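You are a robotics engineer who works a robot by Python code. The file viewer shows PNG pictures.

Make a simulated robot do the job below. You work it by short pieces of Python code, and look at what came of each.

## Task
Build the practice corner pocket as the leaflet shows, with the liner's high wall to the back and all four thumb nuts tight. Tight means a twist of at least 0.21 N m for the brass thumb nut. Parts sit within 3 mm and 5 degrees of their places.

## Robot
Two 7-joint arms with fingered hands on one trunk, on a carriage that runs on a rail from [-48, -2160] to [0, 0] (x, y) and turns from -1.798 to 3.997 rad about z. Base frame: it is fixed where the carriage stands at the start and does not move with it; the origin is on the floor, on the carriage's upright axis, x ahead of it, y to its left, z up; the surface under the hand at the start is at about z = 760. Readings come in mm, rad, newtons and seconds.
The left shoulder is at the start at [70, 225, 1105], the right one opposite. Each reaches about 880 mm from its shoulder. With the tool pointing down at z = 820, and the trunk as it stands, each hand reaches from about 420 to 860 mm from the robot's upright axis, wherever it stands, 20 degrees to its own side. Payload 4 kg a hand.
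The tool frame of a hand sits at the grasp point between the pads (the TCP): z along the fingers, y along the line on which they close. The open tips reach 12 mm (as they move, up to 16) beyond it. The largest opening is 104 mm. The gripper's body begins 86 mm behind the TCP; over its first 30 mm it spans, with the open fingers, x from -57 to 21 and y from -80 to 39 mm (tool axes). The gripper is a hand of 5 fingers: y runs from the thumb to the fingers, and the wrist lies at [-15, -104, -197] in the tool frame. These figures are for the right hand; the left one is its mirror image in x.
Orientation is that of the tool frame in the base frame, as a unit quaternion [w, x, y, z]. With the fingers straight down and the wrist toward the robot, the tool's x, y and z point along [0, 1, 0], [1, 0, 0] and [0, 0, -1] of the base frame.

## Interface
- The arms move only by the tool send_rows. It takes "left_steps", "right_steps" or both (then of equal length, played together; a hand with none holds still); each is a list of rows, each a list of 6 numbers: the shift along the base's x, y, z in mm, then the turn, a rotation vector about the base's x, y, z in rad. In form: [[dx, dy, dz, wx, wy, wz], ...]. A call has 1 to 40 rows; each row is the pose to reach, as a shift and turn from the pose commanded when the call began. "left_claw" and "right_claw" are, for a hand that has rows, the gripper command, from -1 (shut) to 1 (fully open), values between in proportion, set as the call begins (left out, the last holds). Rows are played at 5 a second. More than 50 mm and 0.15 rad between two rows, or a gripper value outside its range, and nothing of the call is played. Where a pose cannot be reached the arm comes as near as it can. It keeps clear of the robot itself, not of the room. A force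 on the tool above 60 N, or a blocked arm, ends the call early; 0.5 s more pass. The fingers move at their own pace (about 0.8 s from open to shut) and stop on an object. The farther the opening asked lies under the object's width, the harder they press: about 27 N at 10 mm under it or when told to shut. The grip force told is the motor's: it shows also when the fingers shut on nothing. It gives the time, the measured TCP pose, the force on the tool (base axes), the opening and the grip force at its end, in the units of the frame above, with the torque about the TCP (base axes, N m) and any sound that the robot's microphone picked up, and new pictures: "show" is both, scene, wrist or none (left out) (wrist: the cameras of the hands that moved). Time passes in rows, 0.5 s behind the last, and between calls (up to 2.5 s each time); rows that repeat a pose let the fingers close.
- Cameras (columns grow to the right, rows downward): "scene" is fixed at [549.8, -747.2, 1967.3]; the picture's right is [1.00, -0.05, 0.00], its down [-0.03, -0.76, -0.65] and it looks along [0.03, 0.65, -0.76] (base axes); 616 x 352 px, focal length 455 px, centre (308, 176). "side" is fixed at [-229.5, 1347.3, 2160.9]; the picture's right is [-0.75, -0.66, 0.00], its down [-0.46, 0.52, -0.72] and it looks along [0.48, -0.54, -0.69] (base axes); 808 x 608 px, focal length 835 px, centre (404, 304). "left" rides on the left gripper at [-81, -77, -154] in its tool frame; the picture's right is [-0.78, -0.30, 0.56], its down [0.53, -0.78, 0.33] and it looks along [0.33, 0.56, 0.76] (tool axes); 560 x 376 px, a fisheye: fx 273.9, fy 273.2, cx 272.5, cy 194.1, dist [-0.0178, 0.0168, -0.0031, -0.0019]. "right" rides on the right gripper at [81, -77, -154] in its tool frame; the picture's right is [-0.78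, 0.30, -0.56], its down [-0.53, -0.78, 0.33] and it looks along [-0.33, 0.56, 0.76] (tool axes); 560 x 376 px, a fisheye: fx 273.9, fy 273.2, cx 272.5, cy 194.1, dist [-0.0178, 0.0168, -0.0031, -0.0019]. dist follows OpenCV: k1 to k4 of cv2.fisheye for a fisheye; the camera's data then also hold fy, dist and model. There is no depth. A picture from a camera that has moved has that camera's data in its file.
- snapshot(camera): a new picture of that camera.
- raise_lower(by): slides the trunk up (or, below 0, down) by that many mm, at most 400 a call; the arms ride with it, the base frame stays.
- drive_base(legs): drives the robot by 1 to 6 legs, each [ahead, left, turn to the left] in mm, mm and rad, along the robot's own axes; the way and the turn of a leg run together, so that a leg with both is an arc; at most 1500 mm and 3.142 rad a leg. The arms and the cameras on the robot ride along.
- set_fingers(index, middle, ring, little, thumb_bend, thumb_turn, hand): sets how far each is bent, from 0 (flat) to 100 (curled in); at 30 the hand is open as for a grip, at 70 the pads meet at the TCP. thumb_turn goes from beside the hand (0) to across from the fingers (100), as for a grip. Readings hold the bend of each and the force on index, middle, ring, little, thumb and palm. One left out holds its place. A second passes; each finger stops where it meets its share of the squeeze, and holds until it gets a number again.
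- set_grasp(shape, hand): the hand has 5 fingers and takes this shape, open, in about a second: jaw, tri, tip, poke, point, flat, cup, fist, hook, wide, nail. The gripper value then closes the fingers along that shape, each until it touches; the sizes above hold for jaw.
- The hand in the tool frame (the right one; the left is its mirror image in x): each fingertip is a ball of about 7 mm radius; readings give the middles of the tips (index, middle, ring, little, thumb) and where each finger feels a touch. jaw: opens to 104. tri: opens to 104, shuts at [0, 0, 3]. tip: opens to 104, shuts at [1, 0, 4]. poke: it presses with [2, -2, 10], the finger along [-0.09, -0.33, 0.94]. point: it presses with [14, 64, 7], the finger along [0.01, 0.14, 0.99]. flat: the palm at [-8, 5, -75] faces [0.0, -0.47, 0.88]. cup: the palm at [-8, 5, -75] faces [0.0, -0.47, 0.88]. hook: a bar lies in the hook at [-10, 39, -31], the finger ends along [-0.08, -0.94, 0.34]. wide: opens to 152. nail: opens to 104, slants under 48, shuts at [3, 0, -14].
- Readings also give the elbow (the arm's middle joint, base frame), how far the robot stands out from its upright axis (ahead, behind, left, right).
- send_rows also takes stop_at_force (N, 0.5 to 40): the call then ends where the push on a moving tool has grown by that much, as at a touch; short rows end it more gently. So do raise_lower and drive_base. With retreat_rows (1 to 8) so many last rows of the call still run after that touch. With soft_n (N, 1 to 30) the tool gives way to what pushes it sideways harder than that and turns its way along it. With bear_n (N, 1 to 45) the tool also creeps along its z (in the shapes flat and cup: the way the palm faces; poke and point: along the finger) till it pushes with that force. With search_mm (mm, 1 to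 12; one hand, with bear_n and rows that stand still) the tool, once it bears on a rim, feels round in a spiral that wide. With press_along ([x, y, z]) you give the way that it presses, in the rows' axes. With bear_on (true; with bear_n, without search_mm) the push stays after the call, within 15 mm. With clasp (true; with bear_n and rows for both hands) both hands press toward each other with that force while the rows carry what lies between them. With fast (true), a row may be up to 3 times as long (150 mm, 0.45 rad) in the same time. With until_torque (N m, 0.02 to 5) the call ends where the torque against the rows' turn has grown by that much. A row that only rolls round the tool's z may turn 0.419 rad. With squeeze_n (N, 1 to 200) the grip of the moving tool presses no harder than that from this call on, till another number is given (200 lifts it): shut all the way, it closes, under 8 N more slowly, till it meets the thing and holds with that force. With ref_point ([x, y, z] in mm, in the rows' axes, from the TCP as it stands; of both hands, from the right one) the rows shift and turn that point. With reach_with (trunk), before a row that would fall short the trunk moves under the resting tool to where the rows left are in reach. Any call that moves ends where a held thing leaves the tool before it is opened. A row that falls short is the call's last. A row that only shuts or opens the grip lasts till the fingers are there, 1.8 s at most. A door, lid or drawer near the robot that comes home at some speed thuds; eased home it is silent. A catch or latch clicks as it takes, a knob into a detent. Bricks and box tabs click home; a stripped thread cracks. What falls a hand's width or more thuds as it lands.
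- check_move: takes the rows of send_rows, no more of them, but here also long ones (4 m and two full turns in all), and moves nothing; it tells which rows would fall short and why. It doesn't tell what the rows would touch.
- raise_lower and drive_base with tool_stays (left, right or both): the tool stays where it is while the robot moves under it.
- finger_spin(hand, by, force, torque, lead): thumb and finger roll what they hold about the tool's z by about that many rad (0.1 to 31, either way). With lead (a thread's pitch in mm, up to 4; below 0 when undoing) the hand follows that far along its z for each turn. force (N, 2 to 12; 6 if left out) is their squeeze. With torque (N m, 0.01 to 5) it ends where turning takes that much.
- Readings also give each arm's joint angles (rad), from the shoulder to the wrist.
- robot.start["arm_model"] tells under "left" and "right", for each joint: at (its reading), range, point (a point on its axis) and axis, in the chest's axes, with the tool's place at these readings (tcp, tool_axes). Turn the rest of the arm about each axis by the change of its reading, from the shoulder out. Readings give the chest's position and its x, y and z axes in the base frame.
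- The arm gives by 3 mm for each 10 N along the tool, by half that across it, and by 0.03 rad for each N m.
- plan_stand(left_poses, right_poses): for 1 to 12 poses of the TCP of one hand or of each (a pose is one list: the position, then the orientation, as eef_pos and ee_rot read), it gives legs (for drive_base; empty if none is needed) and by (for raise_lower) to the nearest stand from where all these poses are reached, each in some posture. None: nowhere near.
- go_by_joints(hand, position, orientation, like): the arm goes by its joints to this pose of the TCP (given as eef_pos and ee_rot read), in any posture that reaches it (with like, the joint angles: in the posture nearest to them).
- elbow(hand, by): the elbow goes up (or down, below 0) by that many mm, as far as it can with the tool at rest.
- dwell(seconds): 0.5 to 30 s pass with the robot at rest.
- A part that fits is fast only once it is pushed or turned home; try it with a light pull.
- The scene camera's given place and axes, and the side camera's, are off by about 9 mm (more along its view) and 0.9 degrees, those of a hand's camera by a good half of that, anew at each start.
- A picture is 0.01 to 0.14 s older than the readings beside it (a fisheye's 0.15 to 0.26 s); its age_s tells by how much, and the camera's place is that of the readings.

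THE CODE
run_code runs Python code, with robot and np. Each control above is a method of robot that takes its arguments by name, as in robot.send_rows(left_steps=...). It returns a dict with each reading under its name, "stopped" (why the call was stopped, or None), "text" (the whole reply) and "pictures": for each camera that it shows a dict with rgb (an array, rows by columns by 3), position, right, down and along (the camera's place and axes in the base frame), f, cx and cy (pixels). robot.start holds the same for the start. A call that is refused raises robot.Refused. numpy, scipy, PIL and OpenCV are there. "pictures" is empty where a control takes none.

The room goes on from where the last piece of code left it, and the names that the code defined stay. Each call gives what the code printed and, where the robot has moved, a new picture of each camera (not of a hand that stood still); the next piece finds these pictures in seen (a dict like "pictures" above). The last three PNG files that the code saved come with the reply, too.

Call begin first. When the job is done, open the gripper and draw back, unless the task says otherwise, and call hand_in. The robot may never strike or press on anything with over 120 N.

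Request:
begin()

```text
The code runs in /workdir/runs/start0.
time: 0.0
left_eef_pos: [494.2, 325.0, 1085.5]
left_ee_rot: [0.0, 0.707, 0.707, 0.0]
left_force: [-0.3, -0.8, -0.5]
left_ft_torque: [0.01, 0.01, 0.03]
left_grip_width: 103.8
left_gripper_force: 0.1
left_shape: jaw
left_bend: [30.0, 30.0, 30.0, 30.0, 30.0, 97.0]
left_finger forces: [0.1, 0.0, 0.0, 0.1, 0.1, 0.0]
left_fingertips: [[-5.8, 58.0, 3.0], [11.0, 58.8, 3.6], [28.1, 60.4, -0.5], [42.6, 56.8, -19.8], [-0.1, -58.2, 2.1]]
left_joint angles: [1.183, 1.021, -0.44, 2.025, 1.204, -1.909, 0.654]
left_elbow: [246.4, 508.8, 1052.0]
right_eef_pos: [562.1, -40.1, 1146.5]
right_ee_rot: [0.0, 0.707, 0.707, 0.0]
right_force: [-0.5, 0.2, 0.9]
right_ft_torque: [-0.01, -0.03, 0.01]
right_grip_width: 103.6
right_gripper_force: 0.1
right_shape: jaw
right_bend: [30.0, 30.0, 30.0, 30.0, 30.0, 97.0]
right_finger forces: [0.1, 0.0, 0.1, 0.0, 0.0, 0.0]
right_fingertips: [[5.8, 58.0, 2.8], [-11.2, 59.0, 3.2], [-27.6, 59.0, -0.2], [-43.2, 56.6, -19.7], [0.6, -59.0, 1.4]]
right_joint angles: [1.965, 0.403, -1.358, 1.607, -1.798, 1.689, -1.974]
right_elbow: [365.4, -339.8, 1232.2]
trunk travel left (down, up): [-600.0, 340.0]
robot x, y, heading: [-0.5, -0.6, -0.001]
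stands out: [639.0, 228.0, 591.0, 2382.0]
chest position: [-0.2, 0.0, 1103.6]
chest axes: [[1.0, 0.0, 0.0], [0.0, 1.0, 0.0], [0.0, 0.0, 1.0]]
at 0 s; pictures: scene, right, left, side
```

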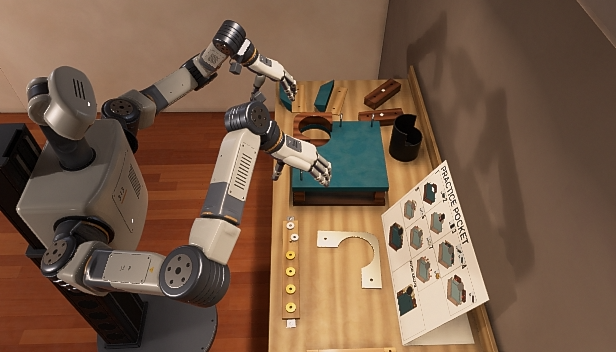

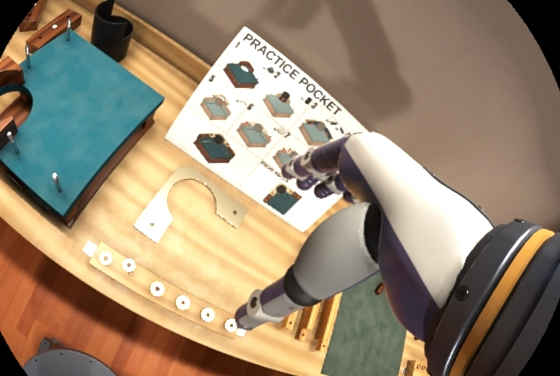

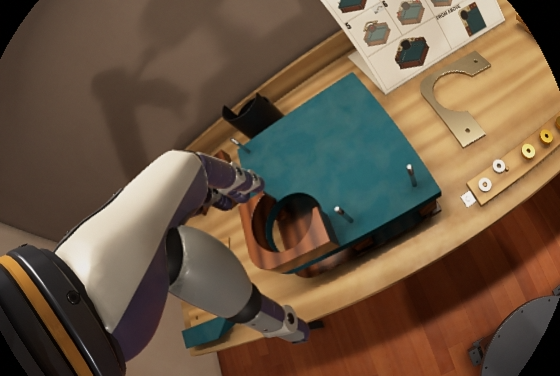

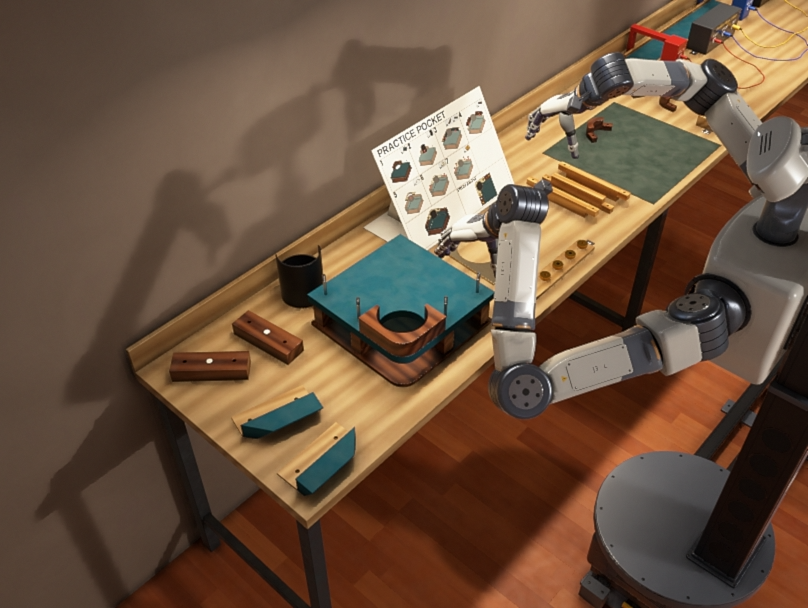

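```python
import numpy as np, cv2, json
from PIL import Image
st=robot.start
print(st.keys())
for k,v in st['pictures'].items():
    print(k,{a:(b if a!='rgb' else b.shape) for a,b in v.items()})
print(st['arm_model'])
def save(img,name,sc=1,box=None):
    if isinstance(img,dict): img=img['rgb']
    if box is not None:
        img=img[box[1]:box[3],box[0]:box[2]]
    if sc!=1: img=cv2.resize(img,None,fx=sc,fy=sc,interpolation=cv2.INTER_CUBIC)
    Image.fromarray(img).save(name)
save(st['pictures']['side'],'a.png',3,(130,200,540,540))
save(st['pictures']['scene'],'b.png',4,(260,60,510,352))
```

```text
dict_keys(['stopped', 'text', 'time', 'left_eef_pos', 'left_ee_rot', 'left_force', 'left_ft_torque', 'left_grip_width', 'left_gripper_force', 'left_shape', 'left_bend', 'left_finger forces', 'left_fingertips', 'left_joint angles', 'left_elbow', 'right_eef_pos', 'right_ee_rot', 'right_force', 'right_ft_torque', 'right_grip_width', 'right_gripper_force', 'right_shape', 'right_bend', 'right_finger forces', 'right_fingertips', 'right_joint angles', 'right_elbow', 'trunk travel left (down, up)', 'robot x, y, heading', 'stands out', 'chest position', 'chest axes', 'pictures', 'arm_model'])
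scene {'position': array([ 549.8, -747.2, 1967.3]), 'right': array([ 0.999 , -0.0458,  0.    ]), 'down': array([-0.0346, -0.7554, -0.6544]), 'along': array([ 0.0299,  0.6537, -0.7562]), 'f': 455.3, 'cx': 308.0, 'cy': 176.0, 'age_s': 0.068, 'rgb': (352, 616, 3)}
right {'position': array([ 484.9,   39.9, 1299.9]), 'right': array([ 0.2971, -0.7767,  0.5553]), 'down': array([-0.7767, -0.5349, -0.3327]), 'along': array([ 0.5555, -0.3325, -0.7621]), 'f': 273.9, 'cx': 272.5, 'cy': 194.1, 'fy': 273.2, 'dist': array([-0.0178,  0.0168, -0.0031, -0.0019]), 'model': 'fisheye', 'age_s': 0.224, 'rgb': (376, 560, 3)}
left {'position': array([ 418.3,  242.8, 1239.5]), 'right': array([-0.2962, -0.7755, -0.5574]), 'down': array([-0.7769,  0.5352, -0.3318]), 'along': array([ 0.5557,  0.3348, -0.761 ]), 'f': 273.9, 'cx': 272.5, 'cy': 194.1, 'fy': 273.2, 'dist': array([-0.0178,  0.0168, -0.0031, -0.0019]), 'model': 'fisheye', 'age_s': 0.19, 'rgb': (376, 560, 3)}
side {'position': array([-229.5, 1347.3, 2160.9]), 'right': array([-0.75  , -0.6614,  0.    ]), 'down': array([-0.4555,  0.5165, -0.725 ]), 'along': array([ 0.4796, -0.5438, -0.6887]), 'f': 835.2, 'cx': 404.0, 'cy': 304.0, 'age_s': 0.125, 'rgb': (608, 808, 3)}
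{'left': {'at': [1.18333, 1.02067, -0.4407, 2.02511, 1.20428, -1.90956, 0.65537], 'range': [[-1.15192, 2.96706], [-0.40143, 2.56563], [-2.56563, 2.56563], [0.03491, 2.51327], [-2.86234, 2.86234], [-2.00713, 2.00713], [-3.00197, 3.00197]], 'point': [[70.0, 155.0, 0.0], [70.0, 225.0, 0.0], [119.3, 311.9, -20.1], [248.1, 510.4, -53.1], [303.4, 464.9, 22.7], [389.8, 339.9, 178.5], [423.0, 339.9, 134.6]], 'axis': [[0.0, -1.0, 0.0], [0.3778, 0.0, 0.9259], [-0.484, -0.8525, 0.1975], [0.5528, -0.4728, -0.6862], [-0.3972, 0.5745, -0.7157], [-0.4859, -0.7932, -0.367], [-0.6023, -0.0004, 0.7983]], 'slides': [False, False, False, False, False, False, False], 'tcp': [494.4, 325.0, -18.7], 'tool_axes': [[-0.0007, 1.0, 0.0], [1.0, 0.0007, 0.0006], [0.0006, 0.0, -1.0]]}, 'right': {'at': [1.96524, 0.40282, -1.35769, 1.60815, -1.79856, 1.68913, -1.97414], 'range': [[-1.15192, 2.96706], [-0.40143, 2.56563], [-2.56563, 2.56563], [0.03491, 2.51327], [-2.86234, 2.86234], [-2.00713, 2.00713], [-3.00197, 3.00197]], 'point': [[70.0, -155.0, 0.0], [70.0, -225.0, 0.0], [156.6, -265.0, 36.1], [364.2, -340.3, 127.1], [406.0, -254.0, 168.1], [458.3, -55.3, 239.7], [491.4, -55.3, 195.8]], 'axis': [[0.0, -1.0, 0.0], [0.3844, 0.0, -0.9232], [0.8493, -0.3921, 0.3536], [-0.4522, -0.1946, 0.8704], [0.2406, 0.9131, 0.3291], [-0.7346, 0.3929, -0.5532], [0.6016, 0.0001, -0.7988]], 'slides': [False, False, False, False, False, False, False], 'tcp': [562.7, -40.3, 42.4], 'tool_axes': [[0.0003, 1.0, 0.0003], [1.0, -0.0003, -0.0003], [-0.0003, 0.0003, -1.0]]}}
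at 0 s; pictures: a.png, b.png
```

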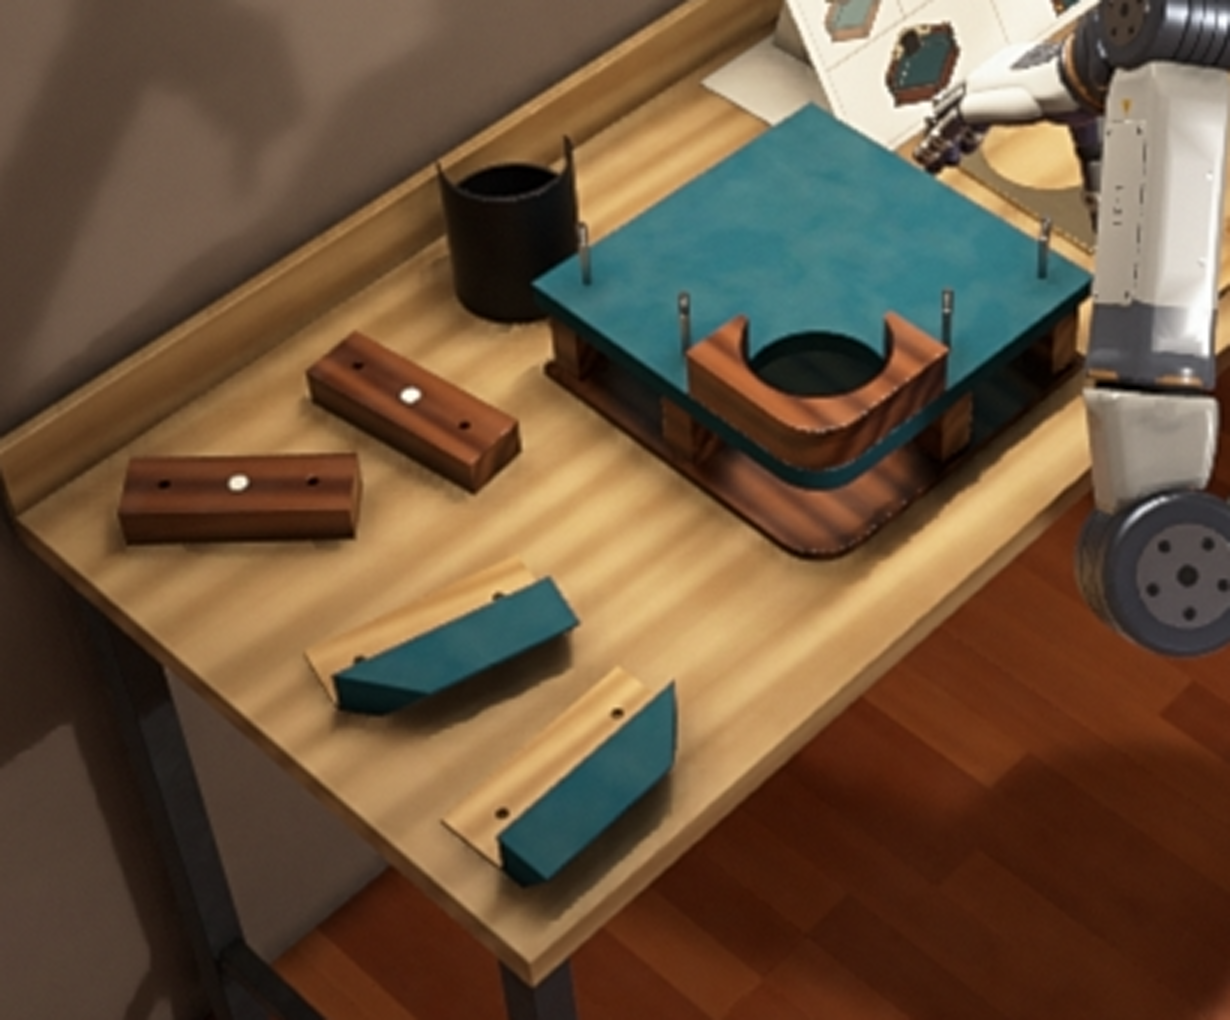

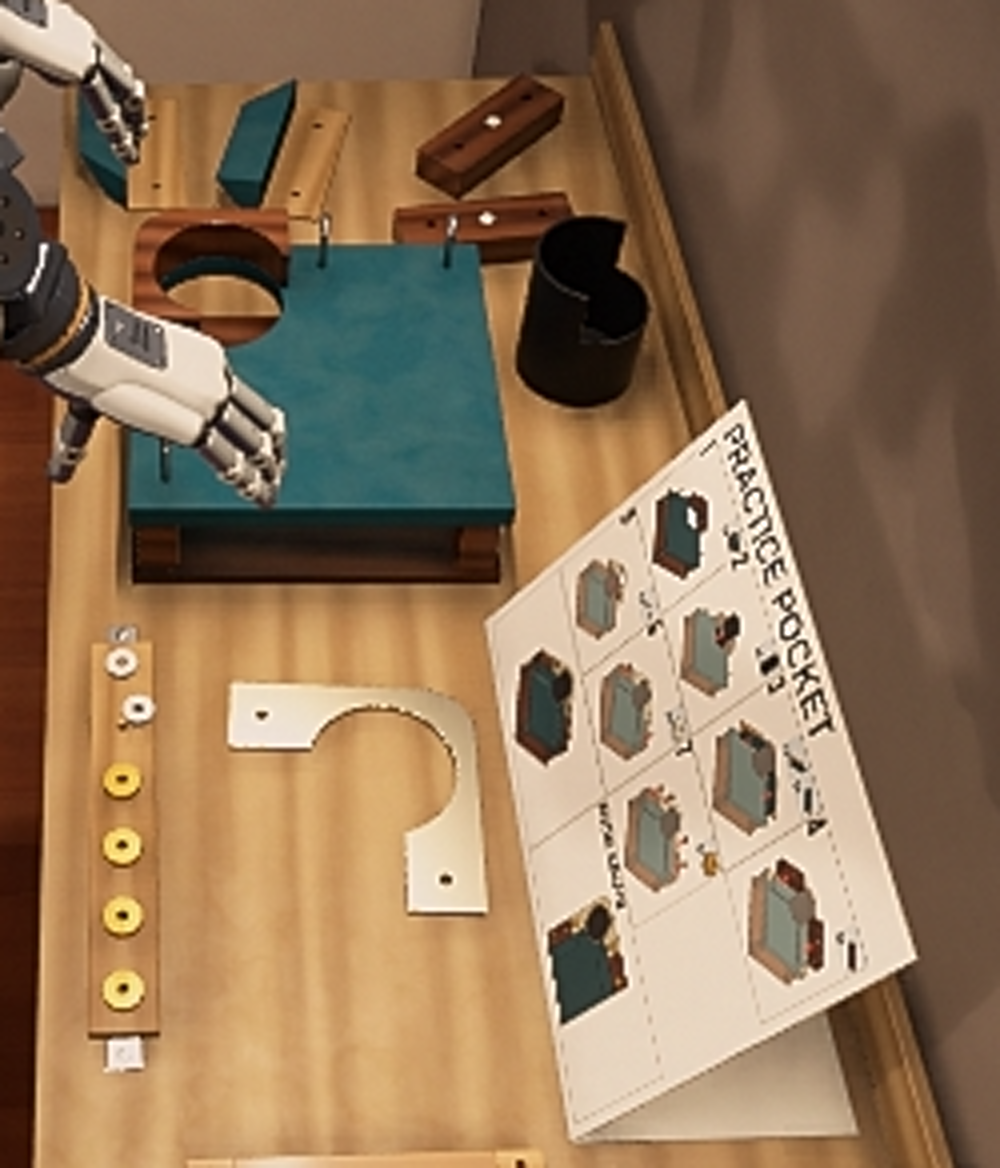

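```python
from scipy.spatial.transform import Rotation as Rot
np.set_printoptions(precision=2,suppress=True,linewidth=150)
def camR(c): return np.array([c['right'],c['down'],c['along']],float)
def proj(c,P):
    P=np.atleast_2d(np.array(P,float)); X=(P-c['position'])@camR(c).T
    if c.get('model')=='fisheye':
        r=np.hypot(X[:,0],X[:,1]); th=np.arctan2(r,X[:,2]); k=c['dist']
        td=th*(1+k[0]*th**2+k[1]*th**4+k[2]*th**6+k[3]*th**8); s=td/np.maximum(r,1e-9)
        return np.c_[c['f']*X[:,0]*s+c['cx'],c['fy']*X[:,1]*s+c['cy']]
    return np.c_[c['f']*X[:,0]/X[:,2]+c['cx'],c['f']*X[:,1]/X[:,2]+c['cy']]
def ray(c,uv):
    u,v=uv
    if c.get('model')=='fisheye':
        x=(u-c['cx'])/c['f']; y=(v-c['cy'])/c['fy']; td=np.hypot(x,y); th=td; k=c['dist']
        for i in range(20): th=td/(1+k[0]*th**2+k[1]*th**4+k[2]*th**6+k[3]*th**8)
        s=np.sin(th)/max(td,1e-9); d=np.array([x*s,y*s,np.cos(th)])
    else:
        d=np.array([(u-c['cx'])/c['f'],(v-c['cy'])/c['f'],1.]); d/=np.linalg.norm(d)
    d=camR(c).T@d
    return d/np.linalg.norm(d)
def onz(c,uv,z):
    d=ray(c,uv); return c['position']+d*(z-c['position'][2])/d[2]
def tri(obs):
    A=np.zeros((3,3)); b=np.zeros(3)
    for c,uv in obs:
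        d=ray(c,uv); M=np.eye(3)-np.outer(d,d); A+=M; b+=M@c['position']
    P=np.linalg.solve(A,b)
    return P,[np.round(proj(c,P)[0]-uv,1) for c,uv in obs]
S0=st['pictures']
def sc(x,y): return (260+x/4,60+y/4)
def sd(x,y): return (130+x/3,200+y/3)
for n,a,b in [('leafTL',sc(745,398),(372,149)),('leafTR',sc(917,958),(480,87)),('deck far',sc(514,508),sd(810,103)),('deck corner +x+y',sc(477,245),sd(532,285)),('stud A',sc(452,217),sd(584,224)),('stud B',sc(326,216),sd(684,294)),('dot1',sc(487,218),sd(410,396)),('dot2',sc(493,122),sd(238,483))]:
    print(n,tri([(S0['scene'],a),(S0['side'],b)]))
for n,a in [('leafBL',sc(485,622)),('leafBR',sc(572,1140)),('nut1',sc(122,780)),('nut4',sc(122,990)),('w1',sc(122,662)),('plateh1',sc(262,715)),('plateh2',sc(446,880)),('liner',sc(580,365))]:
    print(n,onz(S0['scene'],a,760))
```

```text
leafTL (array([ 974.41,  100.39, 1036.29]), [array([-0.2,  0.1]), array([-0.2, -0.1])])
leafTR (array([ 966.53, -317.22, 1033.2 ]), [array([-0.7,  0.4]), array([-0.5, -0.3])])
deck far (array([842.82, 146.13, 868.11]), [array([ 0., -0.]), array([0., 0.])])
deck corner +x+y (array([857.61, 448.88, 867.31]), [array([-0.3,  0.2]), array([-0.5, -0.4])])
stud A (array([825.06, 419.42, 928.03]), [array([-0.2,  0.1]), array([-0.3, -0.2])])
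stud B (array([717.25, 425.37, 928.05]), [array([-0.3,  0.2]), array([-0.4, -0.3])])
dot1 (array([889.76, 553.14, 805.55]), [array([-0.4,  0.3]), array([-0.6, -0.5])])
dot2 (array([917.54, 696.53, 805.47]), [array([-0.4,  0.3]), array([-0.7, -0.6])])
leafBL [828.42 115.31 760.  ]
leafBR [ 822.29 -307.65  760.  ]
nut1 [529.67 -19.29 760.  ]
nut4 [ 526.18 -188.66  760.  ]
w1 [531.91  89.43 760.  ]
plateh1 [640.42  34.23 760.  ]
plateh2 [ 764.85 -114.32  760.  ]
liner [959.61 400.42 760.  ]
at 0 s; pictures: none, as the robot has not moved
```

```python
last={'r':st}
def upd(r):
    last['r']=r; return r
def q2R(q): return Rot.from_quat([q[1],q[2],q[3],q[0]]).as_matrix()
def R2q(R):
    q=Rot.from_matrix(R).as_quat(); return [q[3],q[0],q[1],q[2]]
def pose(h,r=None):
    r=r or last['r']; return np.array(r[h+'_eef_pos'],float),q2R(r[h+'_ee_rot'])
RD=np.array([[0,1,0],[1,0,0],[0,0,-1.]])
def Rz(a): return Rot.from_euler('z',a,degrees=True).as_matrix()
def Rx(a): return Rot.from_euler('x',a,degrees=True).as_matrix()
def Ry(a): return Rot.from_euler('y',a,degrees=True).as_matrix()
def down(yaw): return Rz(yaw)@RD
def mkrows(h,p,R=None,step=30,astep=0.1,hold=0):
    p0,R0=pose(h)
    d=np.array(p,float)-p0
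    w=np.zeros(3) if R is None else Rot.from_matrix(R@R0.T).as_rotvec()
    n=int(max(1,np.ceil(np.linalg.norm(d)/step),np.ceil(np.linalg.norm(w)/astep)))
    rows=[list(np.r_[d,w]*(i+1)/n) for i in range(n)]
    return rows+[rows[-1]]*hold
def brief(h,r=None):
    r=r or last['r']; p,R=pose(h,r)
    print(h,'t',r['time'],'pos',p,'z',R[:,2],'yaw %.1f'%np.degrees(np.arctan2(R[1,1],R[0,1])),'F',r[h+'_force'],'T',r[h+'_ft_torque'],'w',r[h+'_grip_width'],'g',r[h+'_gripper_force'],'stop',r['stopped'])
    for l in r['text'].split('\n'):
        if any(k in l.lower() for k in ['sound','short','heard','click','thud','spin','roll','search']): print('   >>',l)
def send(h,rows,claw=None,v=True,**kw):
    a={h+'_steps':[[float(x) for x in r] for r in rows]}
    if claw is not None: a[h+'_claw']=claw
    r=upd(robot.send_rows(**a,**kw))
    if v: brief(h)
    return r
def goto(h,p,R=None,step=30,astep=0.1,hold=0,claw=None,v=True,**kw):
    rows=mkrows(h,p,R,step,astep,hold)
    assert len(rows)<=40,len(rows)
    return send(h,rows,claw,v,**kw)
def chk(h,p,R=None):
    rows=mkrows(h,p,R,45,0.14)
    r=robot.check_move(**{h+'_steps':[[float(x) for x in q] for q in rows]}); print(r['text']); return r
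CAMP={'right':np.array([81,-77,-154.]),'left':np.array([-81,-77,-154.])}
CAMR={}
for h in ['left','right']:
    p,R=pose(h,st); c=S0[h]
    CAMR[h]=camR(c)@R   # rows: right,down,along in tool axes
    print(h,R.T@(c['position']-p),CAMR[h])
def rect(c,center,normal_up,xdir,W,H,res):
    # resample plane: picture right = xdir, picture up = normal_up
    xs=(np.arange(int(W*res))-W*res/2)/res; ys=(np.arange(int(H*res))-H*res/2)/res
    X,Y=np.meshgrid(xs,ys)
    P=np.array(center,float)+X[...,None]*np.array(xdir,float)-Y[...,None]*np.array(normal_up,float)
    uv=proj(c,P.reshape(-1,3)).reshape(X.shape+(2,)).astype(np.float32)
    return cv2.remap(c['rgb'],uv[...,0],uv[...,1],cv2.INTER_CUBIC)
LC=np.array([897,-103,897.]); LU=np.array([0.466,0,0.884]); LN=np.array([-0.884,0,0.466])
save(rect(S0['right'],LC,LU,[0,-1,0],460,340,2.5),'a.png')
# tool pose for looking
Rt=Rz(25)@Ry(-25)@RD
print(CAMR['right']@Rt.T)
cp=LC+LN*260+np.array([0,-20,30])
pt=cp-Rt@CAMP['right']; print(pt)
chk('right',pt,Rt)
```

```text
left [ -82.2  -75.9 -154. ] [[-0.78 -0.3   0.56]
 [ 0.54 -0.78  0.33]
 [ 0.33  0.56  0.76]]
right [  80.   -77.2 -153.4] [[-0.78  0.3  -0.56]
 [-0.53 -0.78  0.33]
 [-0.33  0.56  0.76]]
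[[ 0.36 -0.69  0.63]
 [-0.28 -0.72 -0.63]
 [ 0.89  0.05 -0.46]]
[ 823.62 -139.41  941.13]
every row is in reach
right fingertips at the last pose, as now bent (base frame): [[871.0, -111.0, 964.0], [879.0, -126.0, 963.0], [885.0, -142.0, 967.0], [882.0, -160.0, 983.0], [777.0, -162.0, 915.0]]
at 0 s; pictures: scene, side, a.png
```

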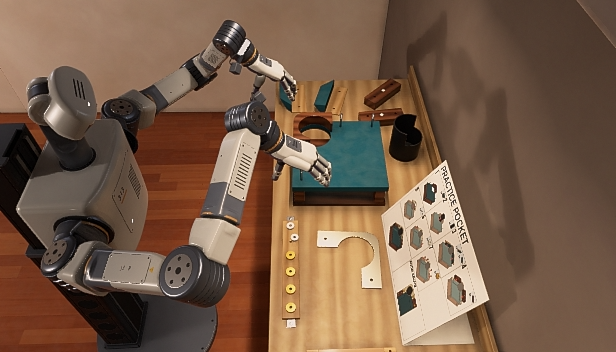

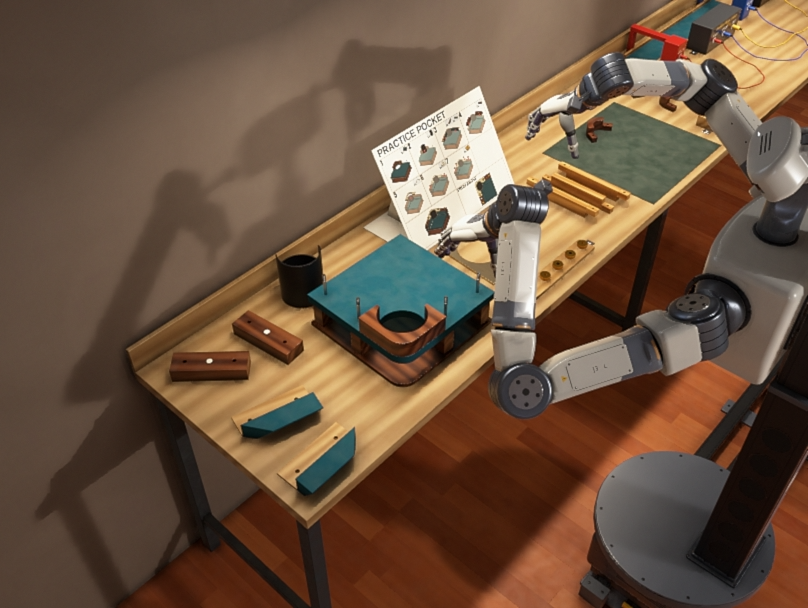

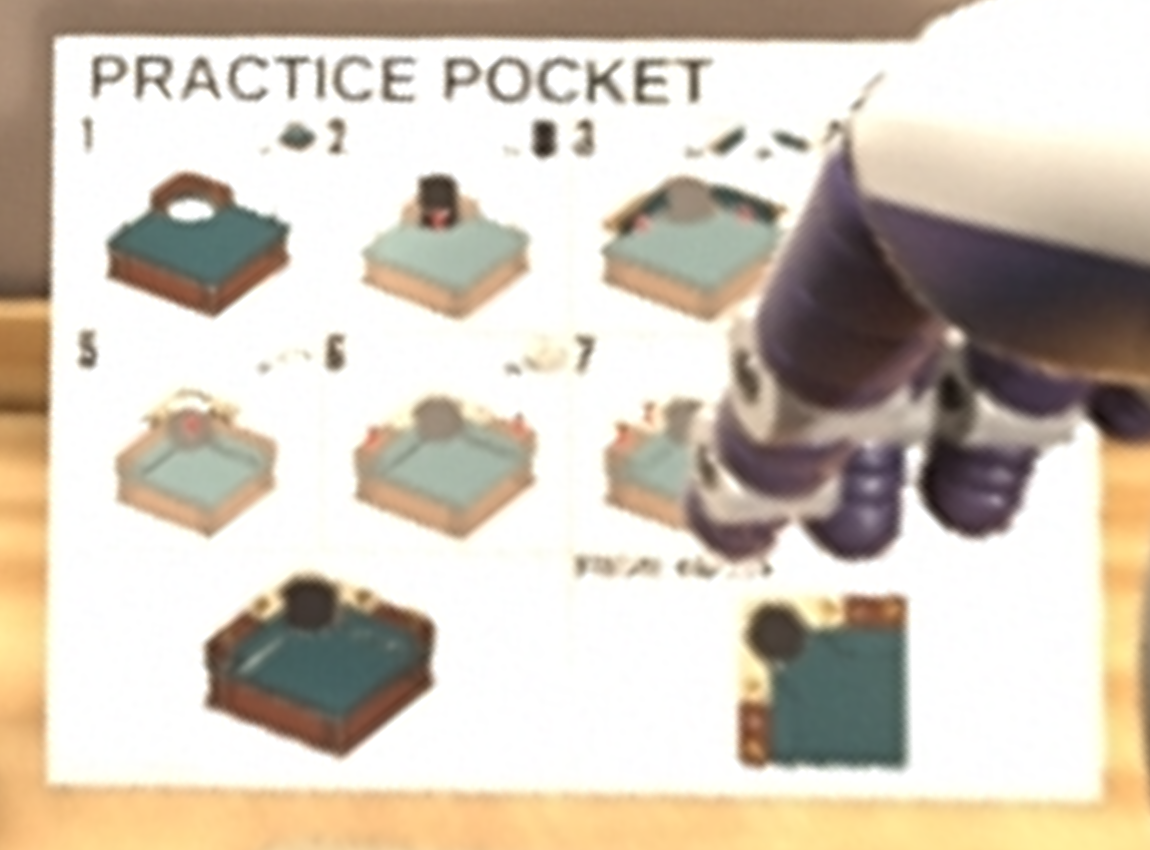

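```python
upd(robot.set_grasp(shape='fist',hand='right'))
r=goto('right',[800,-100,975],Rt,step=25,show='wrist')
c=r['pictures']['right']; L1=c
save(rect(c,LC,LU,[0,-1,0],460,340,3),'a.png')
```

```text
right t 4.5 pos [802.2 -99.8 974.7] z [ 0.38  0.18 -0.91] yaw 24.9 F [-0.4, -0.7, -0.1] T [0.0, 0.0, 0.0] w 0.1 g 0.1 stop None
at 5 s; pictures: scene, right, side, a.png
```

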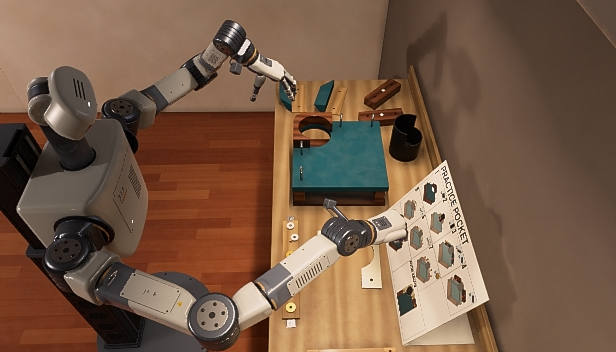

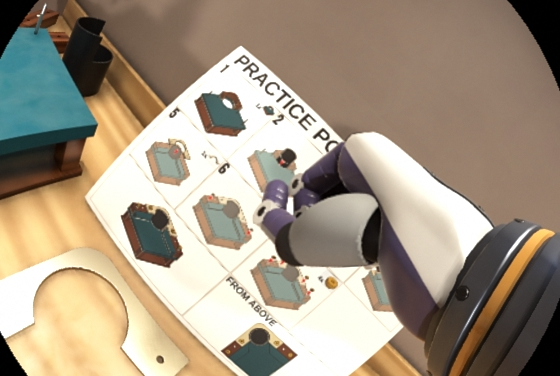

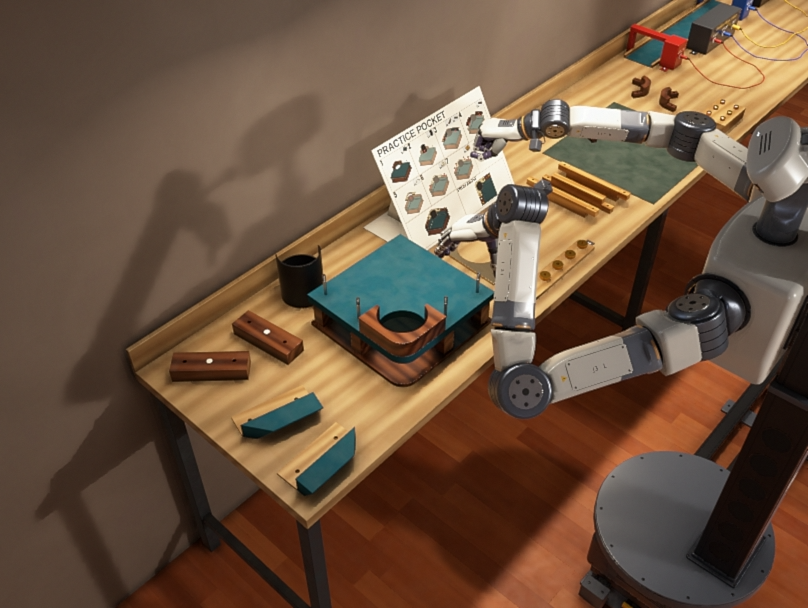

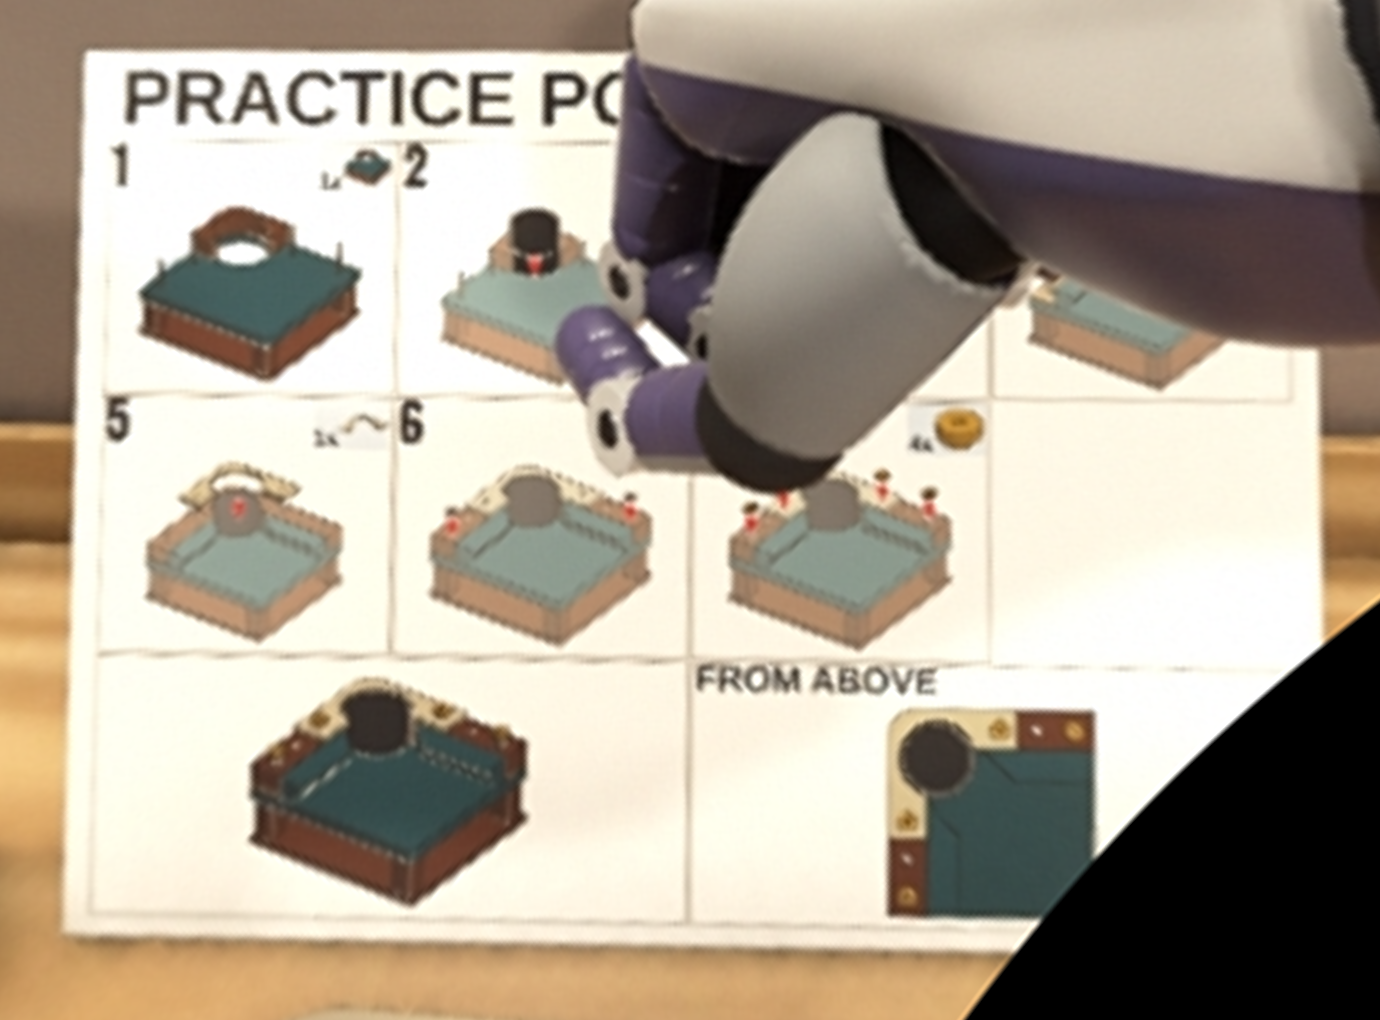

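```python
r=goto('right',[880,-210,1060],Rt,step=25,show='wrist')
L2=r['pictures']['right']
save(rect(L2,LC+LU*45,LU,[0,-1,0],460,240,3.3),'a.png')
r=goto('right',[880,-330,1040],Rt,step=25,show='wrist')
L3=r['pictures']['right']
save(rect(L3,LC+np.array([0,-80,0]),LU,[0,-1,0],300,340,4),'b.png')
```

```text
right t 5.9 pos [ 827.2 -136.7 1003. ] z [ 0.38  0.18 -0.91] yaw 24.9 F [-1.0, 0.2, -0.5] T [0.0, 0.01, 0.01] w 0.1 g 0.2 stop None
   >> right hand out of reach, approached as far as the arm can: row 3 (row 3: joint 7 at its end (1 is at the shoulder); short by 15.0 mm and 0.0 rad)
right t 6.5 pos [ 828.2 -138.  1002.5] z [ 0.38  0.18 -0.91] yaw 24.9 F [0.7, 0.3, 0.8] T [-0.01, 0.01, -0.01] w 0.1 g 0.1 stop None
   >> right hand out of reach, approached as far as the arm can: row 1 (row 1: joint 7 at its end (1 is at the shoulder); short by 21.0 mm and 0.0 rad)
at 7 s; pictures: scene, right, side, a.png, b.png
```

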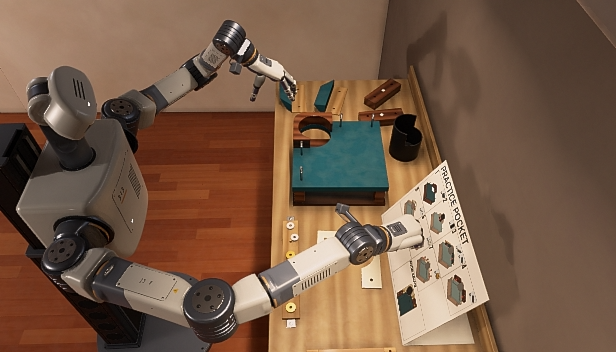

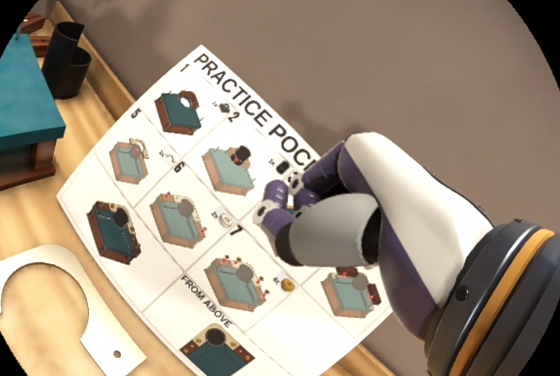

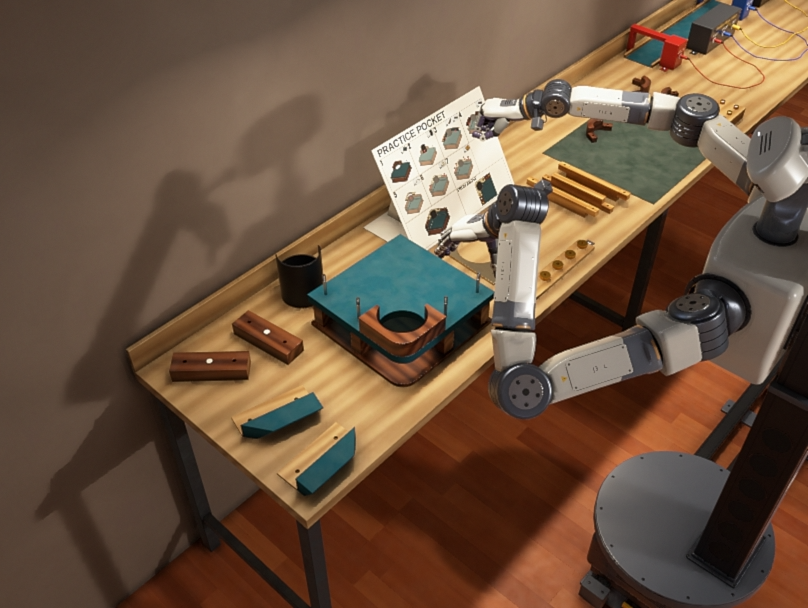

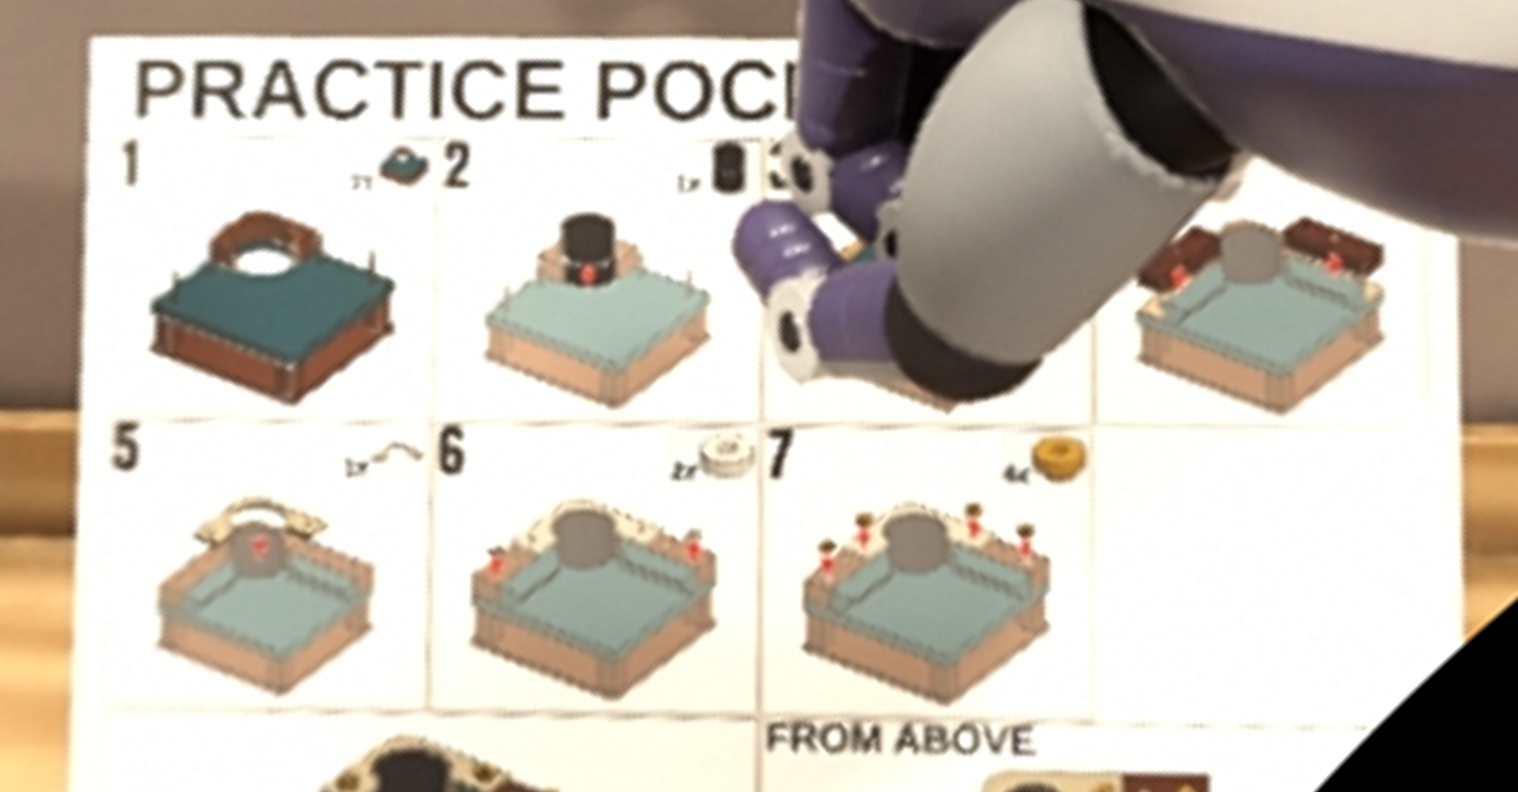

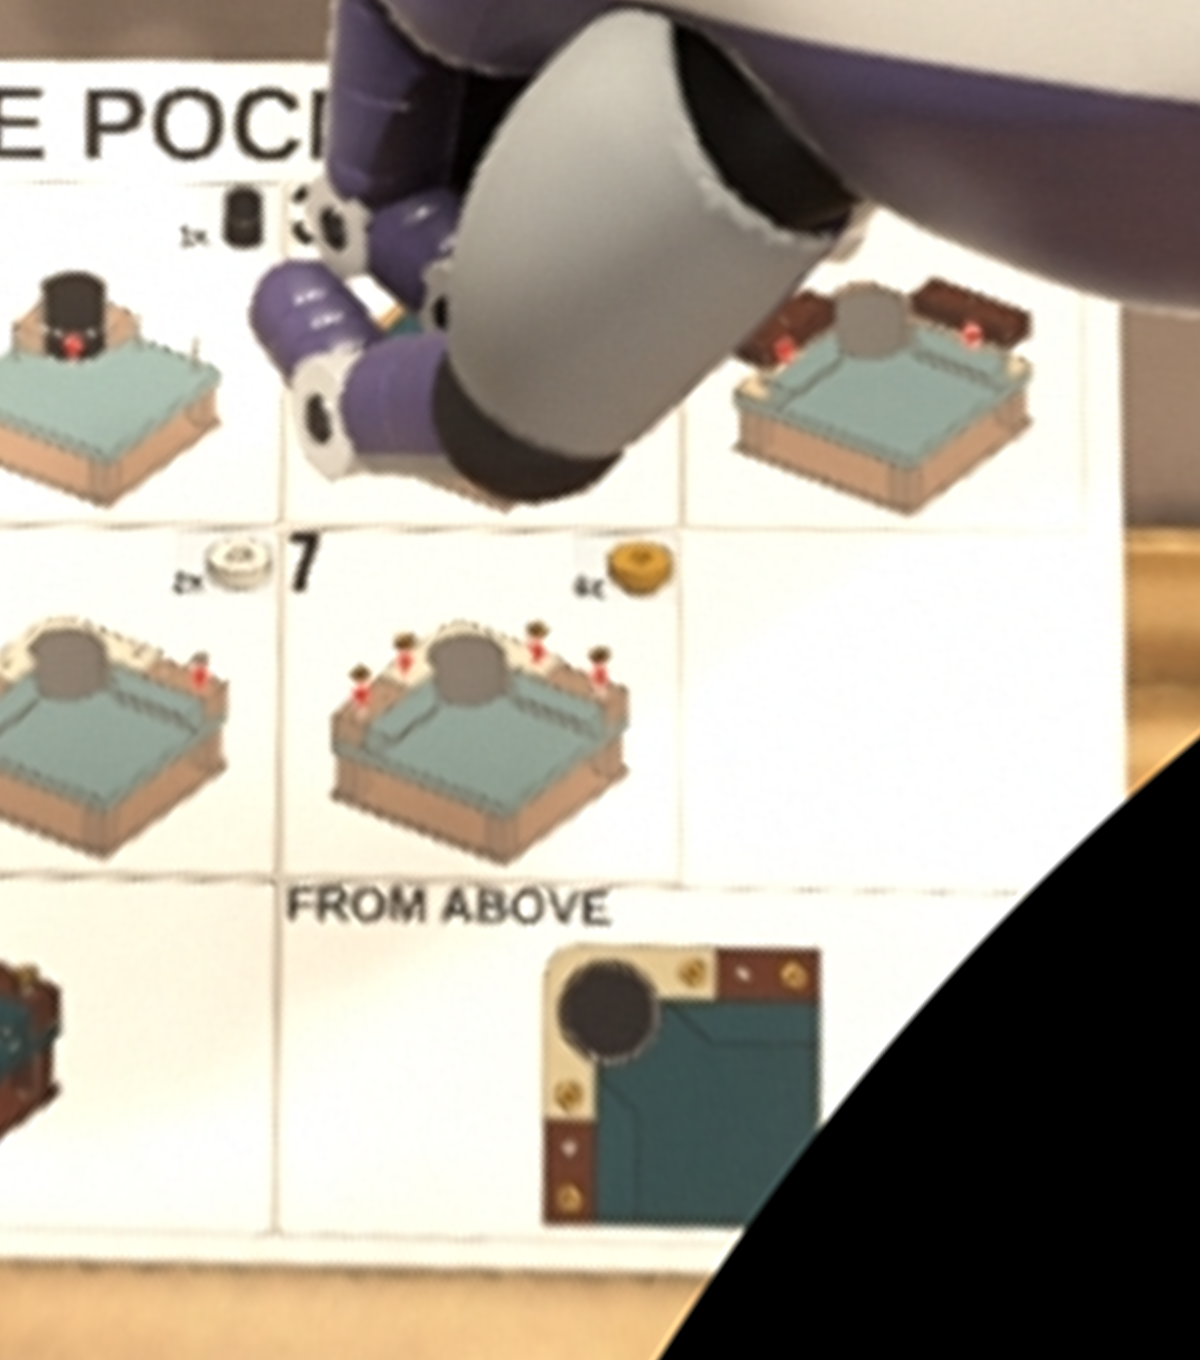

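```python
AM=st['arm_model']
def fk(h,q):
    m=AM[h]; R=np.eye(3); t=np.zeros(3); pts=[]
    for i in range(7):
        a=np.array(m['axis'][i]); a=a/np.linalg.norm(a); p=np.array(m['point'][i])
        pts.append(R@p+t)
        Ri=Rot.from_rotvec(a*(q[i]-m['at'][i])).as_matrix()
        t=t+R@(p-Ri@p); R=R@Ri
    return R@np.array(m['tcp'])+t,R@np.array(m['tool_axes']).T,np.array(pts)
r=last['r']; print(r['right_joint angles'],r['chest position'])
p,R,pts=fk('right',r['right_joint angles']); print(p+r['chest position'],R,pose('right'))
for yaw,tilt,p in [(0,-15,[850,-300,1040]),(-10,-10,[850,-330,1040]),(10,-10,[850,-300,1040])]:
    chk('right',p,Rz(yaw)@Ry(tilt)@RD)
```

```text
[1.665, 0.468, -1.658, 0.963, -1.585, 0.503, -3.019] [0.2, 0.0, 1104.0]
[ 828.18 -138.84 1002.67] [[-0.42  0.82  0.38]
 [ 0.91  0.38  0.18]
 [-0.    0.42 -0.91]] (array([ 828.2, -138. , 1002.5]), array([[-0.42,  0.82,  0.38],
       [ 0.91,  0.38,  0.18],
       [ 0.  ,  0.42, -0.91]]))
every row is in reach
right fingertips at the last pose, as now bent (base frame): [[828.0, -296.0, 1097.0], [827.0, -311.0, 1095.0], [823.0, -326.0, 1100.0], [822.0, -338.0, 1104.0], [861.0, -281.0, 1065.0]]
every row is in reach
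right fingertips at the last pose, as now bent (base frame): [[834.0, -323.0, 1098.0], [831.0, -338.0, 1097.0], [824.0, -352.0, 1103.0], [821.0, -363.0, 1106.0], [867.0, -314.0, 1064.0]]
right hand would fall short: row 1, 2, 3, 4 (row 1: joint 7 at its end (1 is at the shoulder); short by 30.0 mm and 0.07 rad; the last pose is in reach with the trunk moved by 50.0 mm; with reach_with the robot looks for a place from which the rows are in reach)
right fingertips at the last pose, as now bent (base frame): [[832.0, -299.0, 1098.0], [834.0, -313.0, 1097.0], [833.0, -329.0, 1103.0], [834.0, -341.0, 1106.0], [860.0, -279.0, 1064.0]]
at 7 s; pictures: scene, side
```

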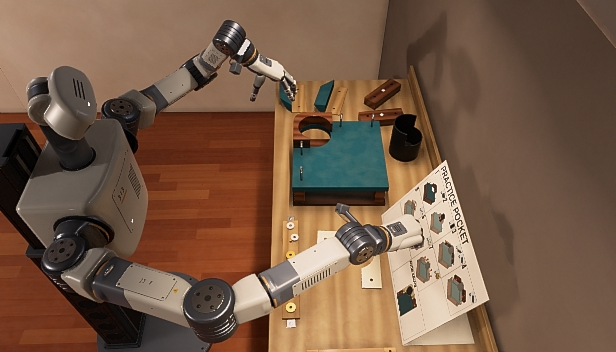

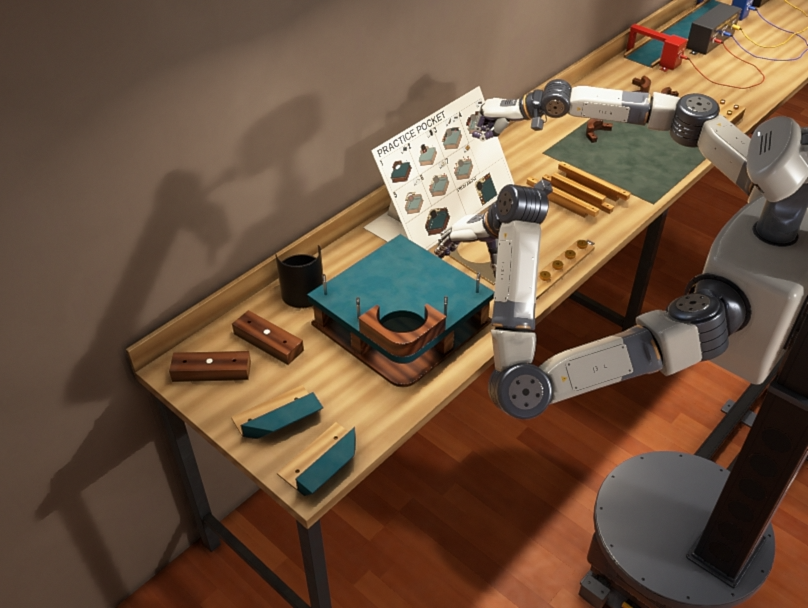

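```python
r=goto('right',[850,-290,1020],Ry(-15)@RD,step=25,show='wrist')
L2=r['pictures']['right']
save(rect(L2,LC+LU*45+np.array([0,-70,0]),LU,[0,-1,0],320,240,4.5),'a.png')
```

```text
right t 8.4 pos [ 848.4 -292.3 1022.3] z [ 0.26  0.   -0.97] yaw -0.0 F [-0.4, 0.8, 0.0] T [0.02, 0.01, 0.0] w 0.1 g 0.2 stop None
at 8 s; pictures: scene, right, side, a.png
```

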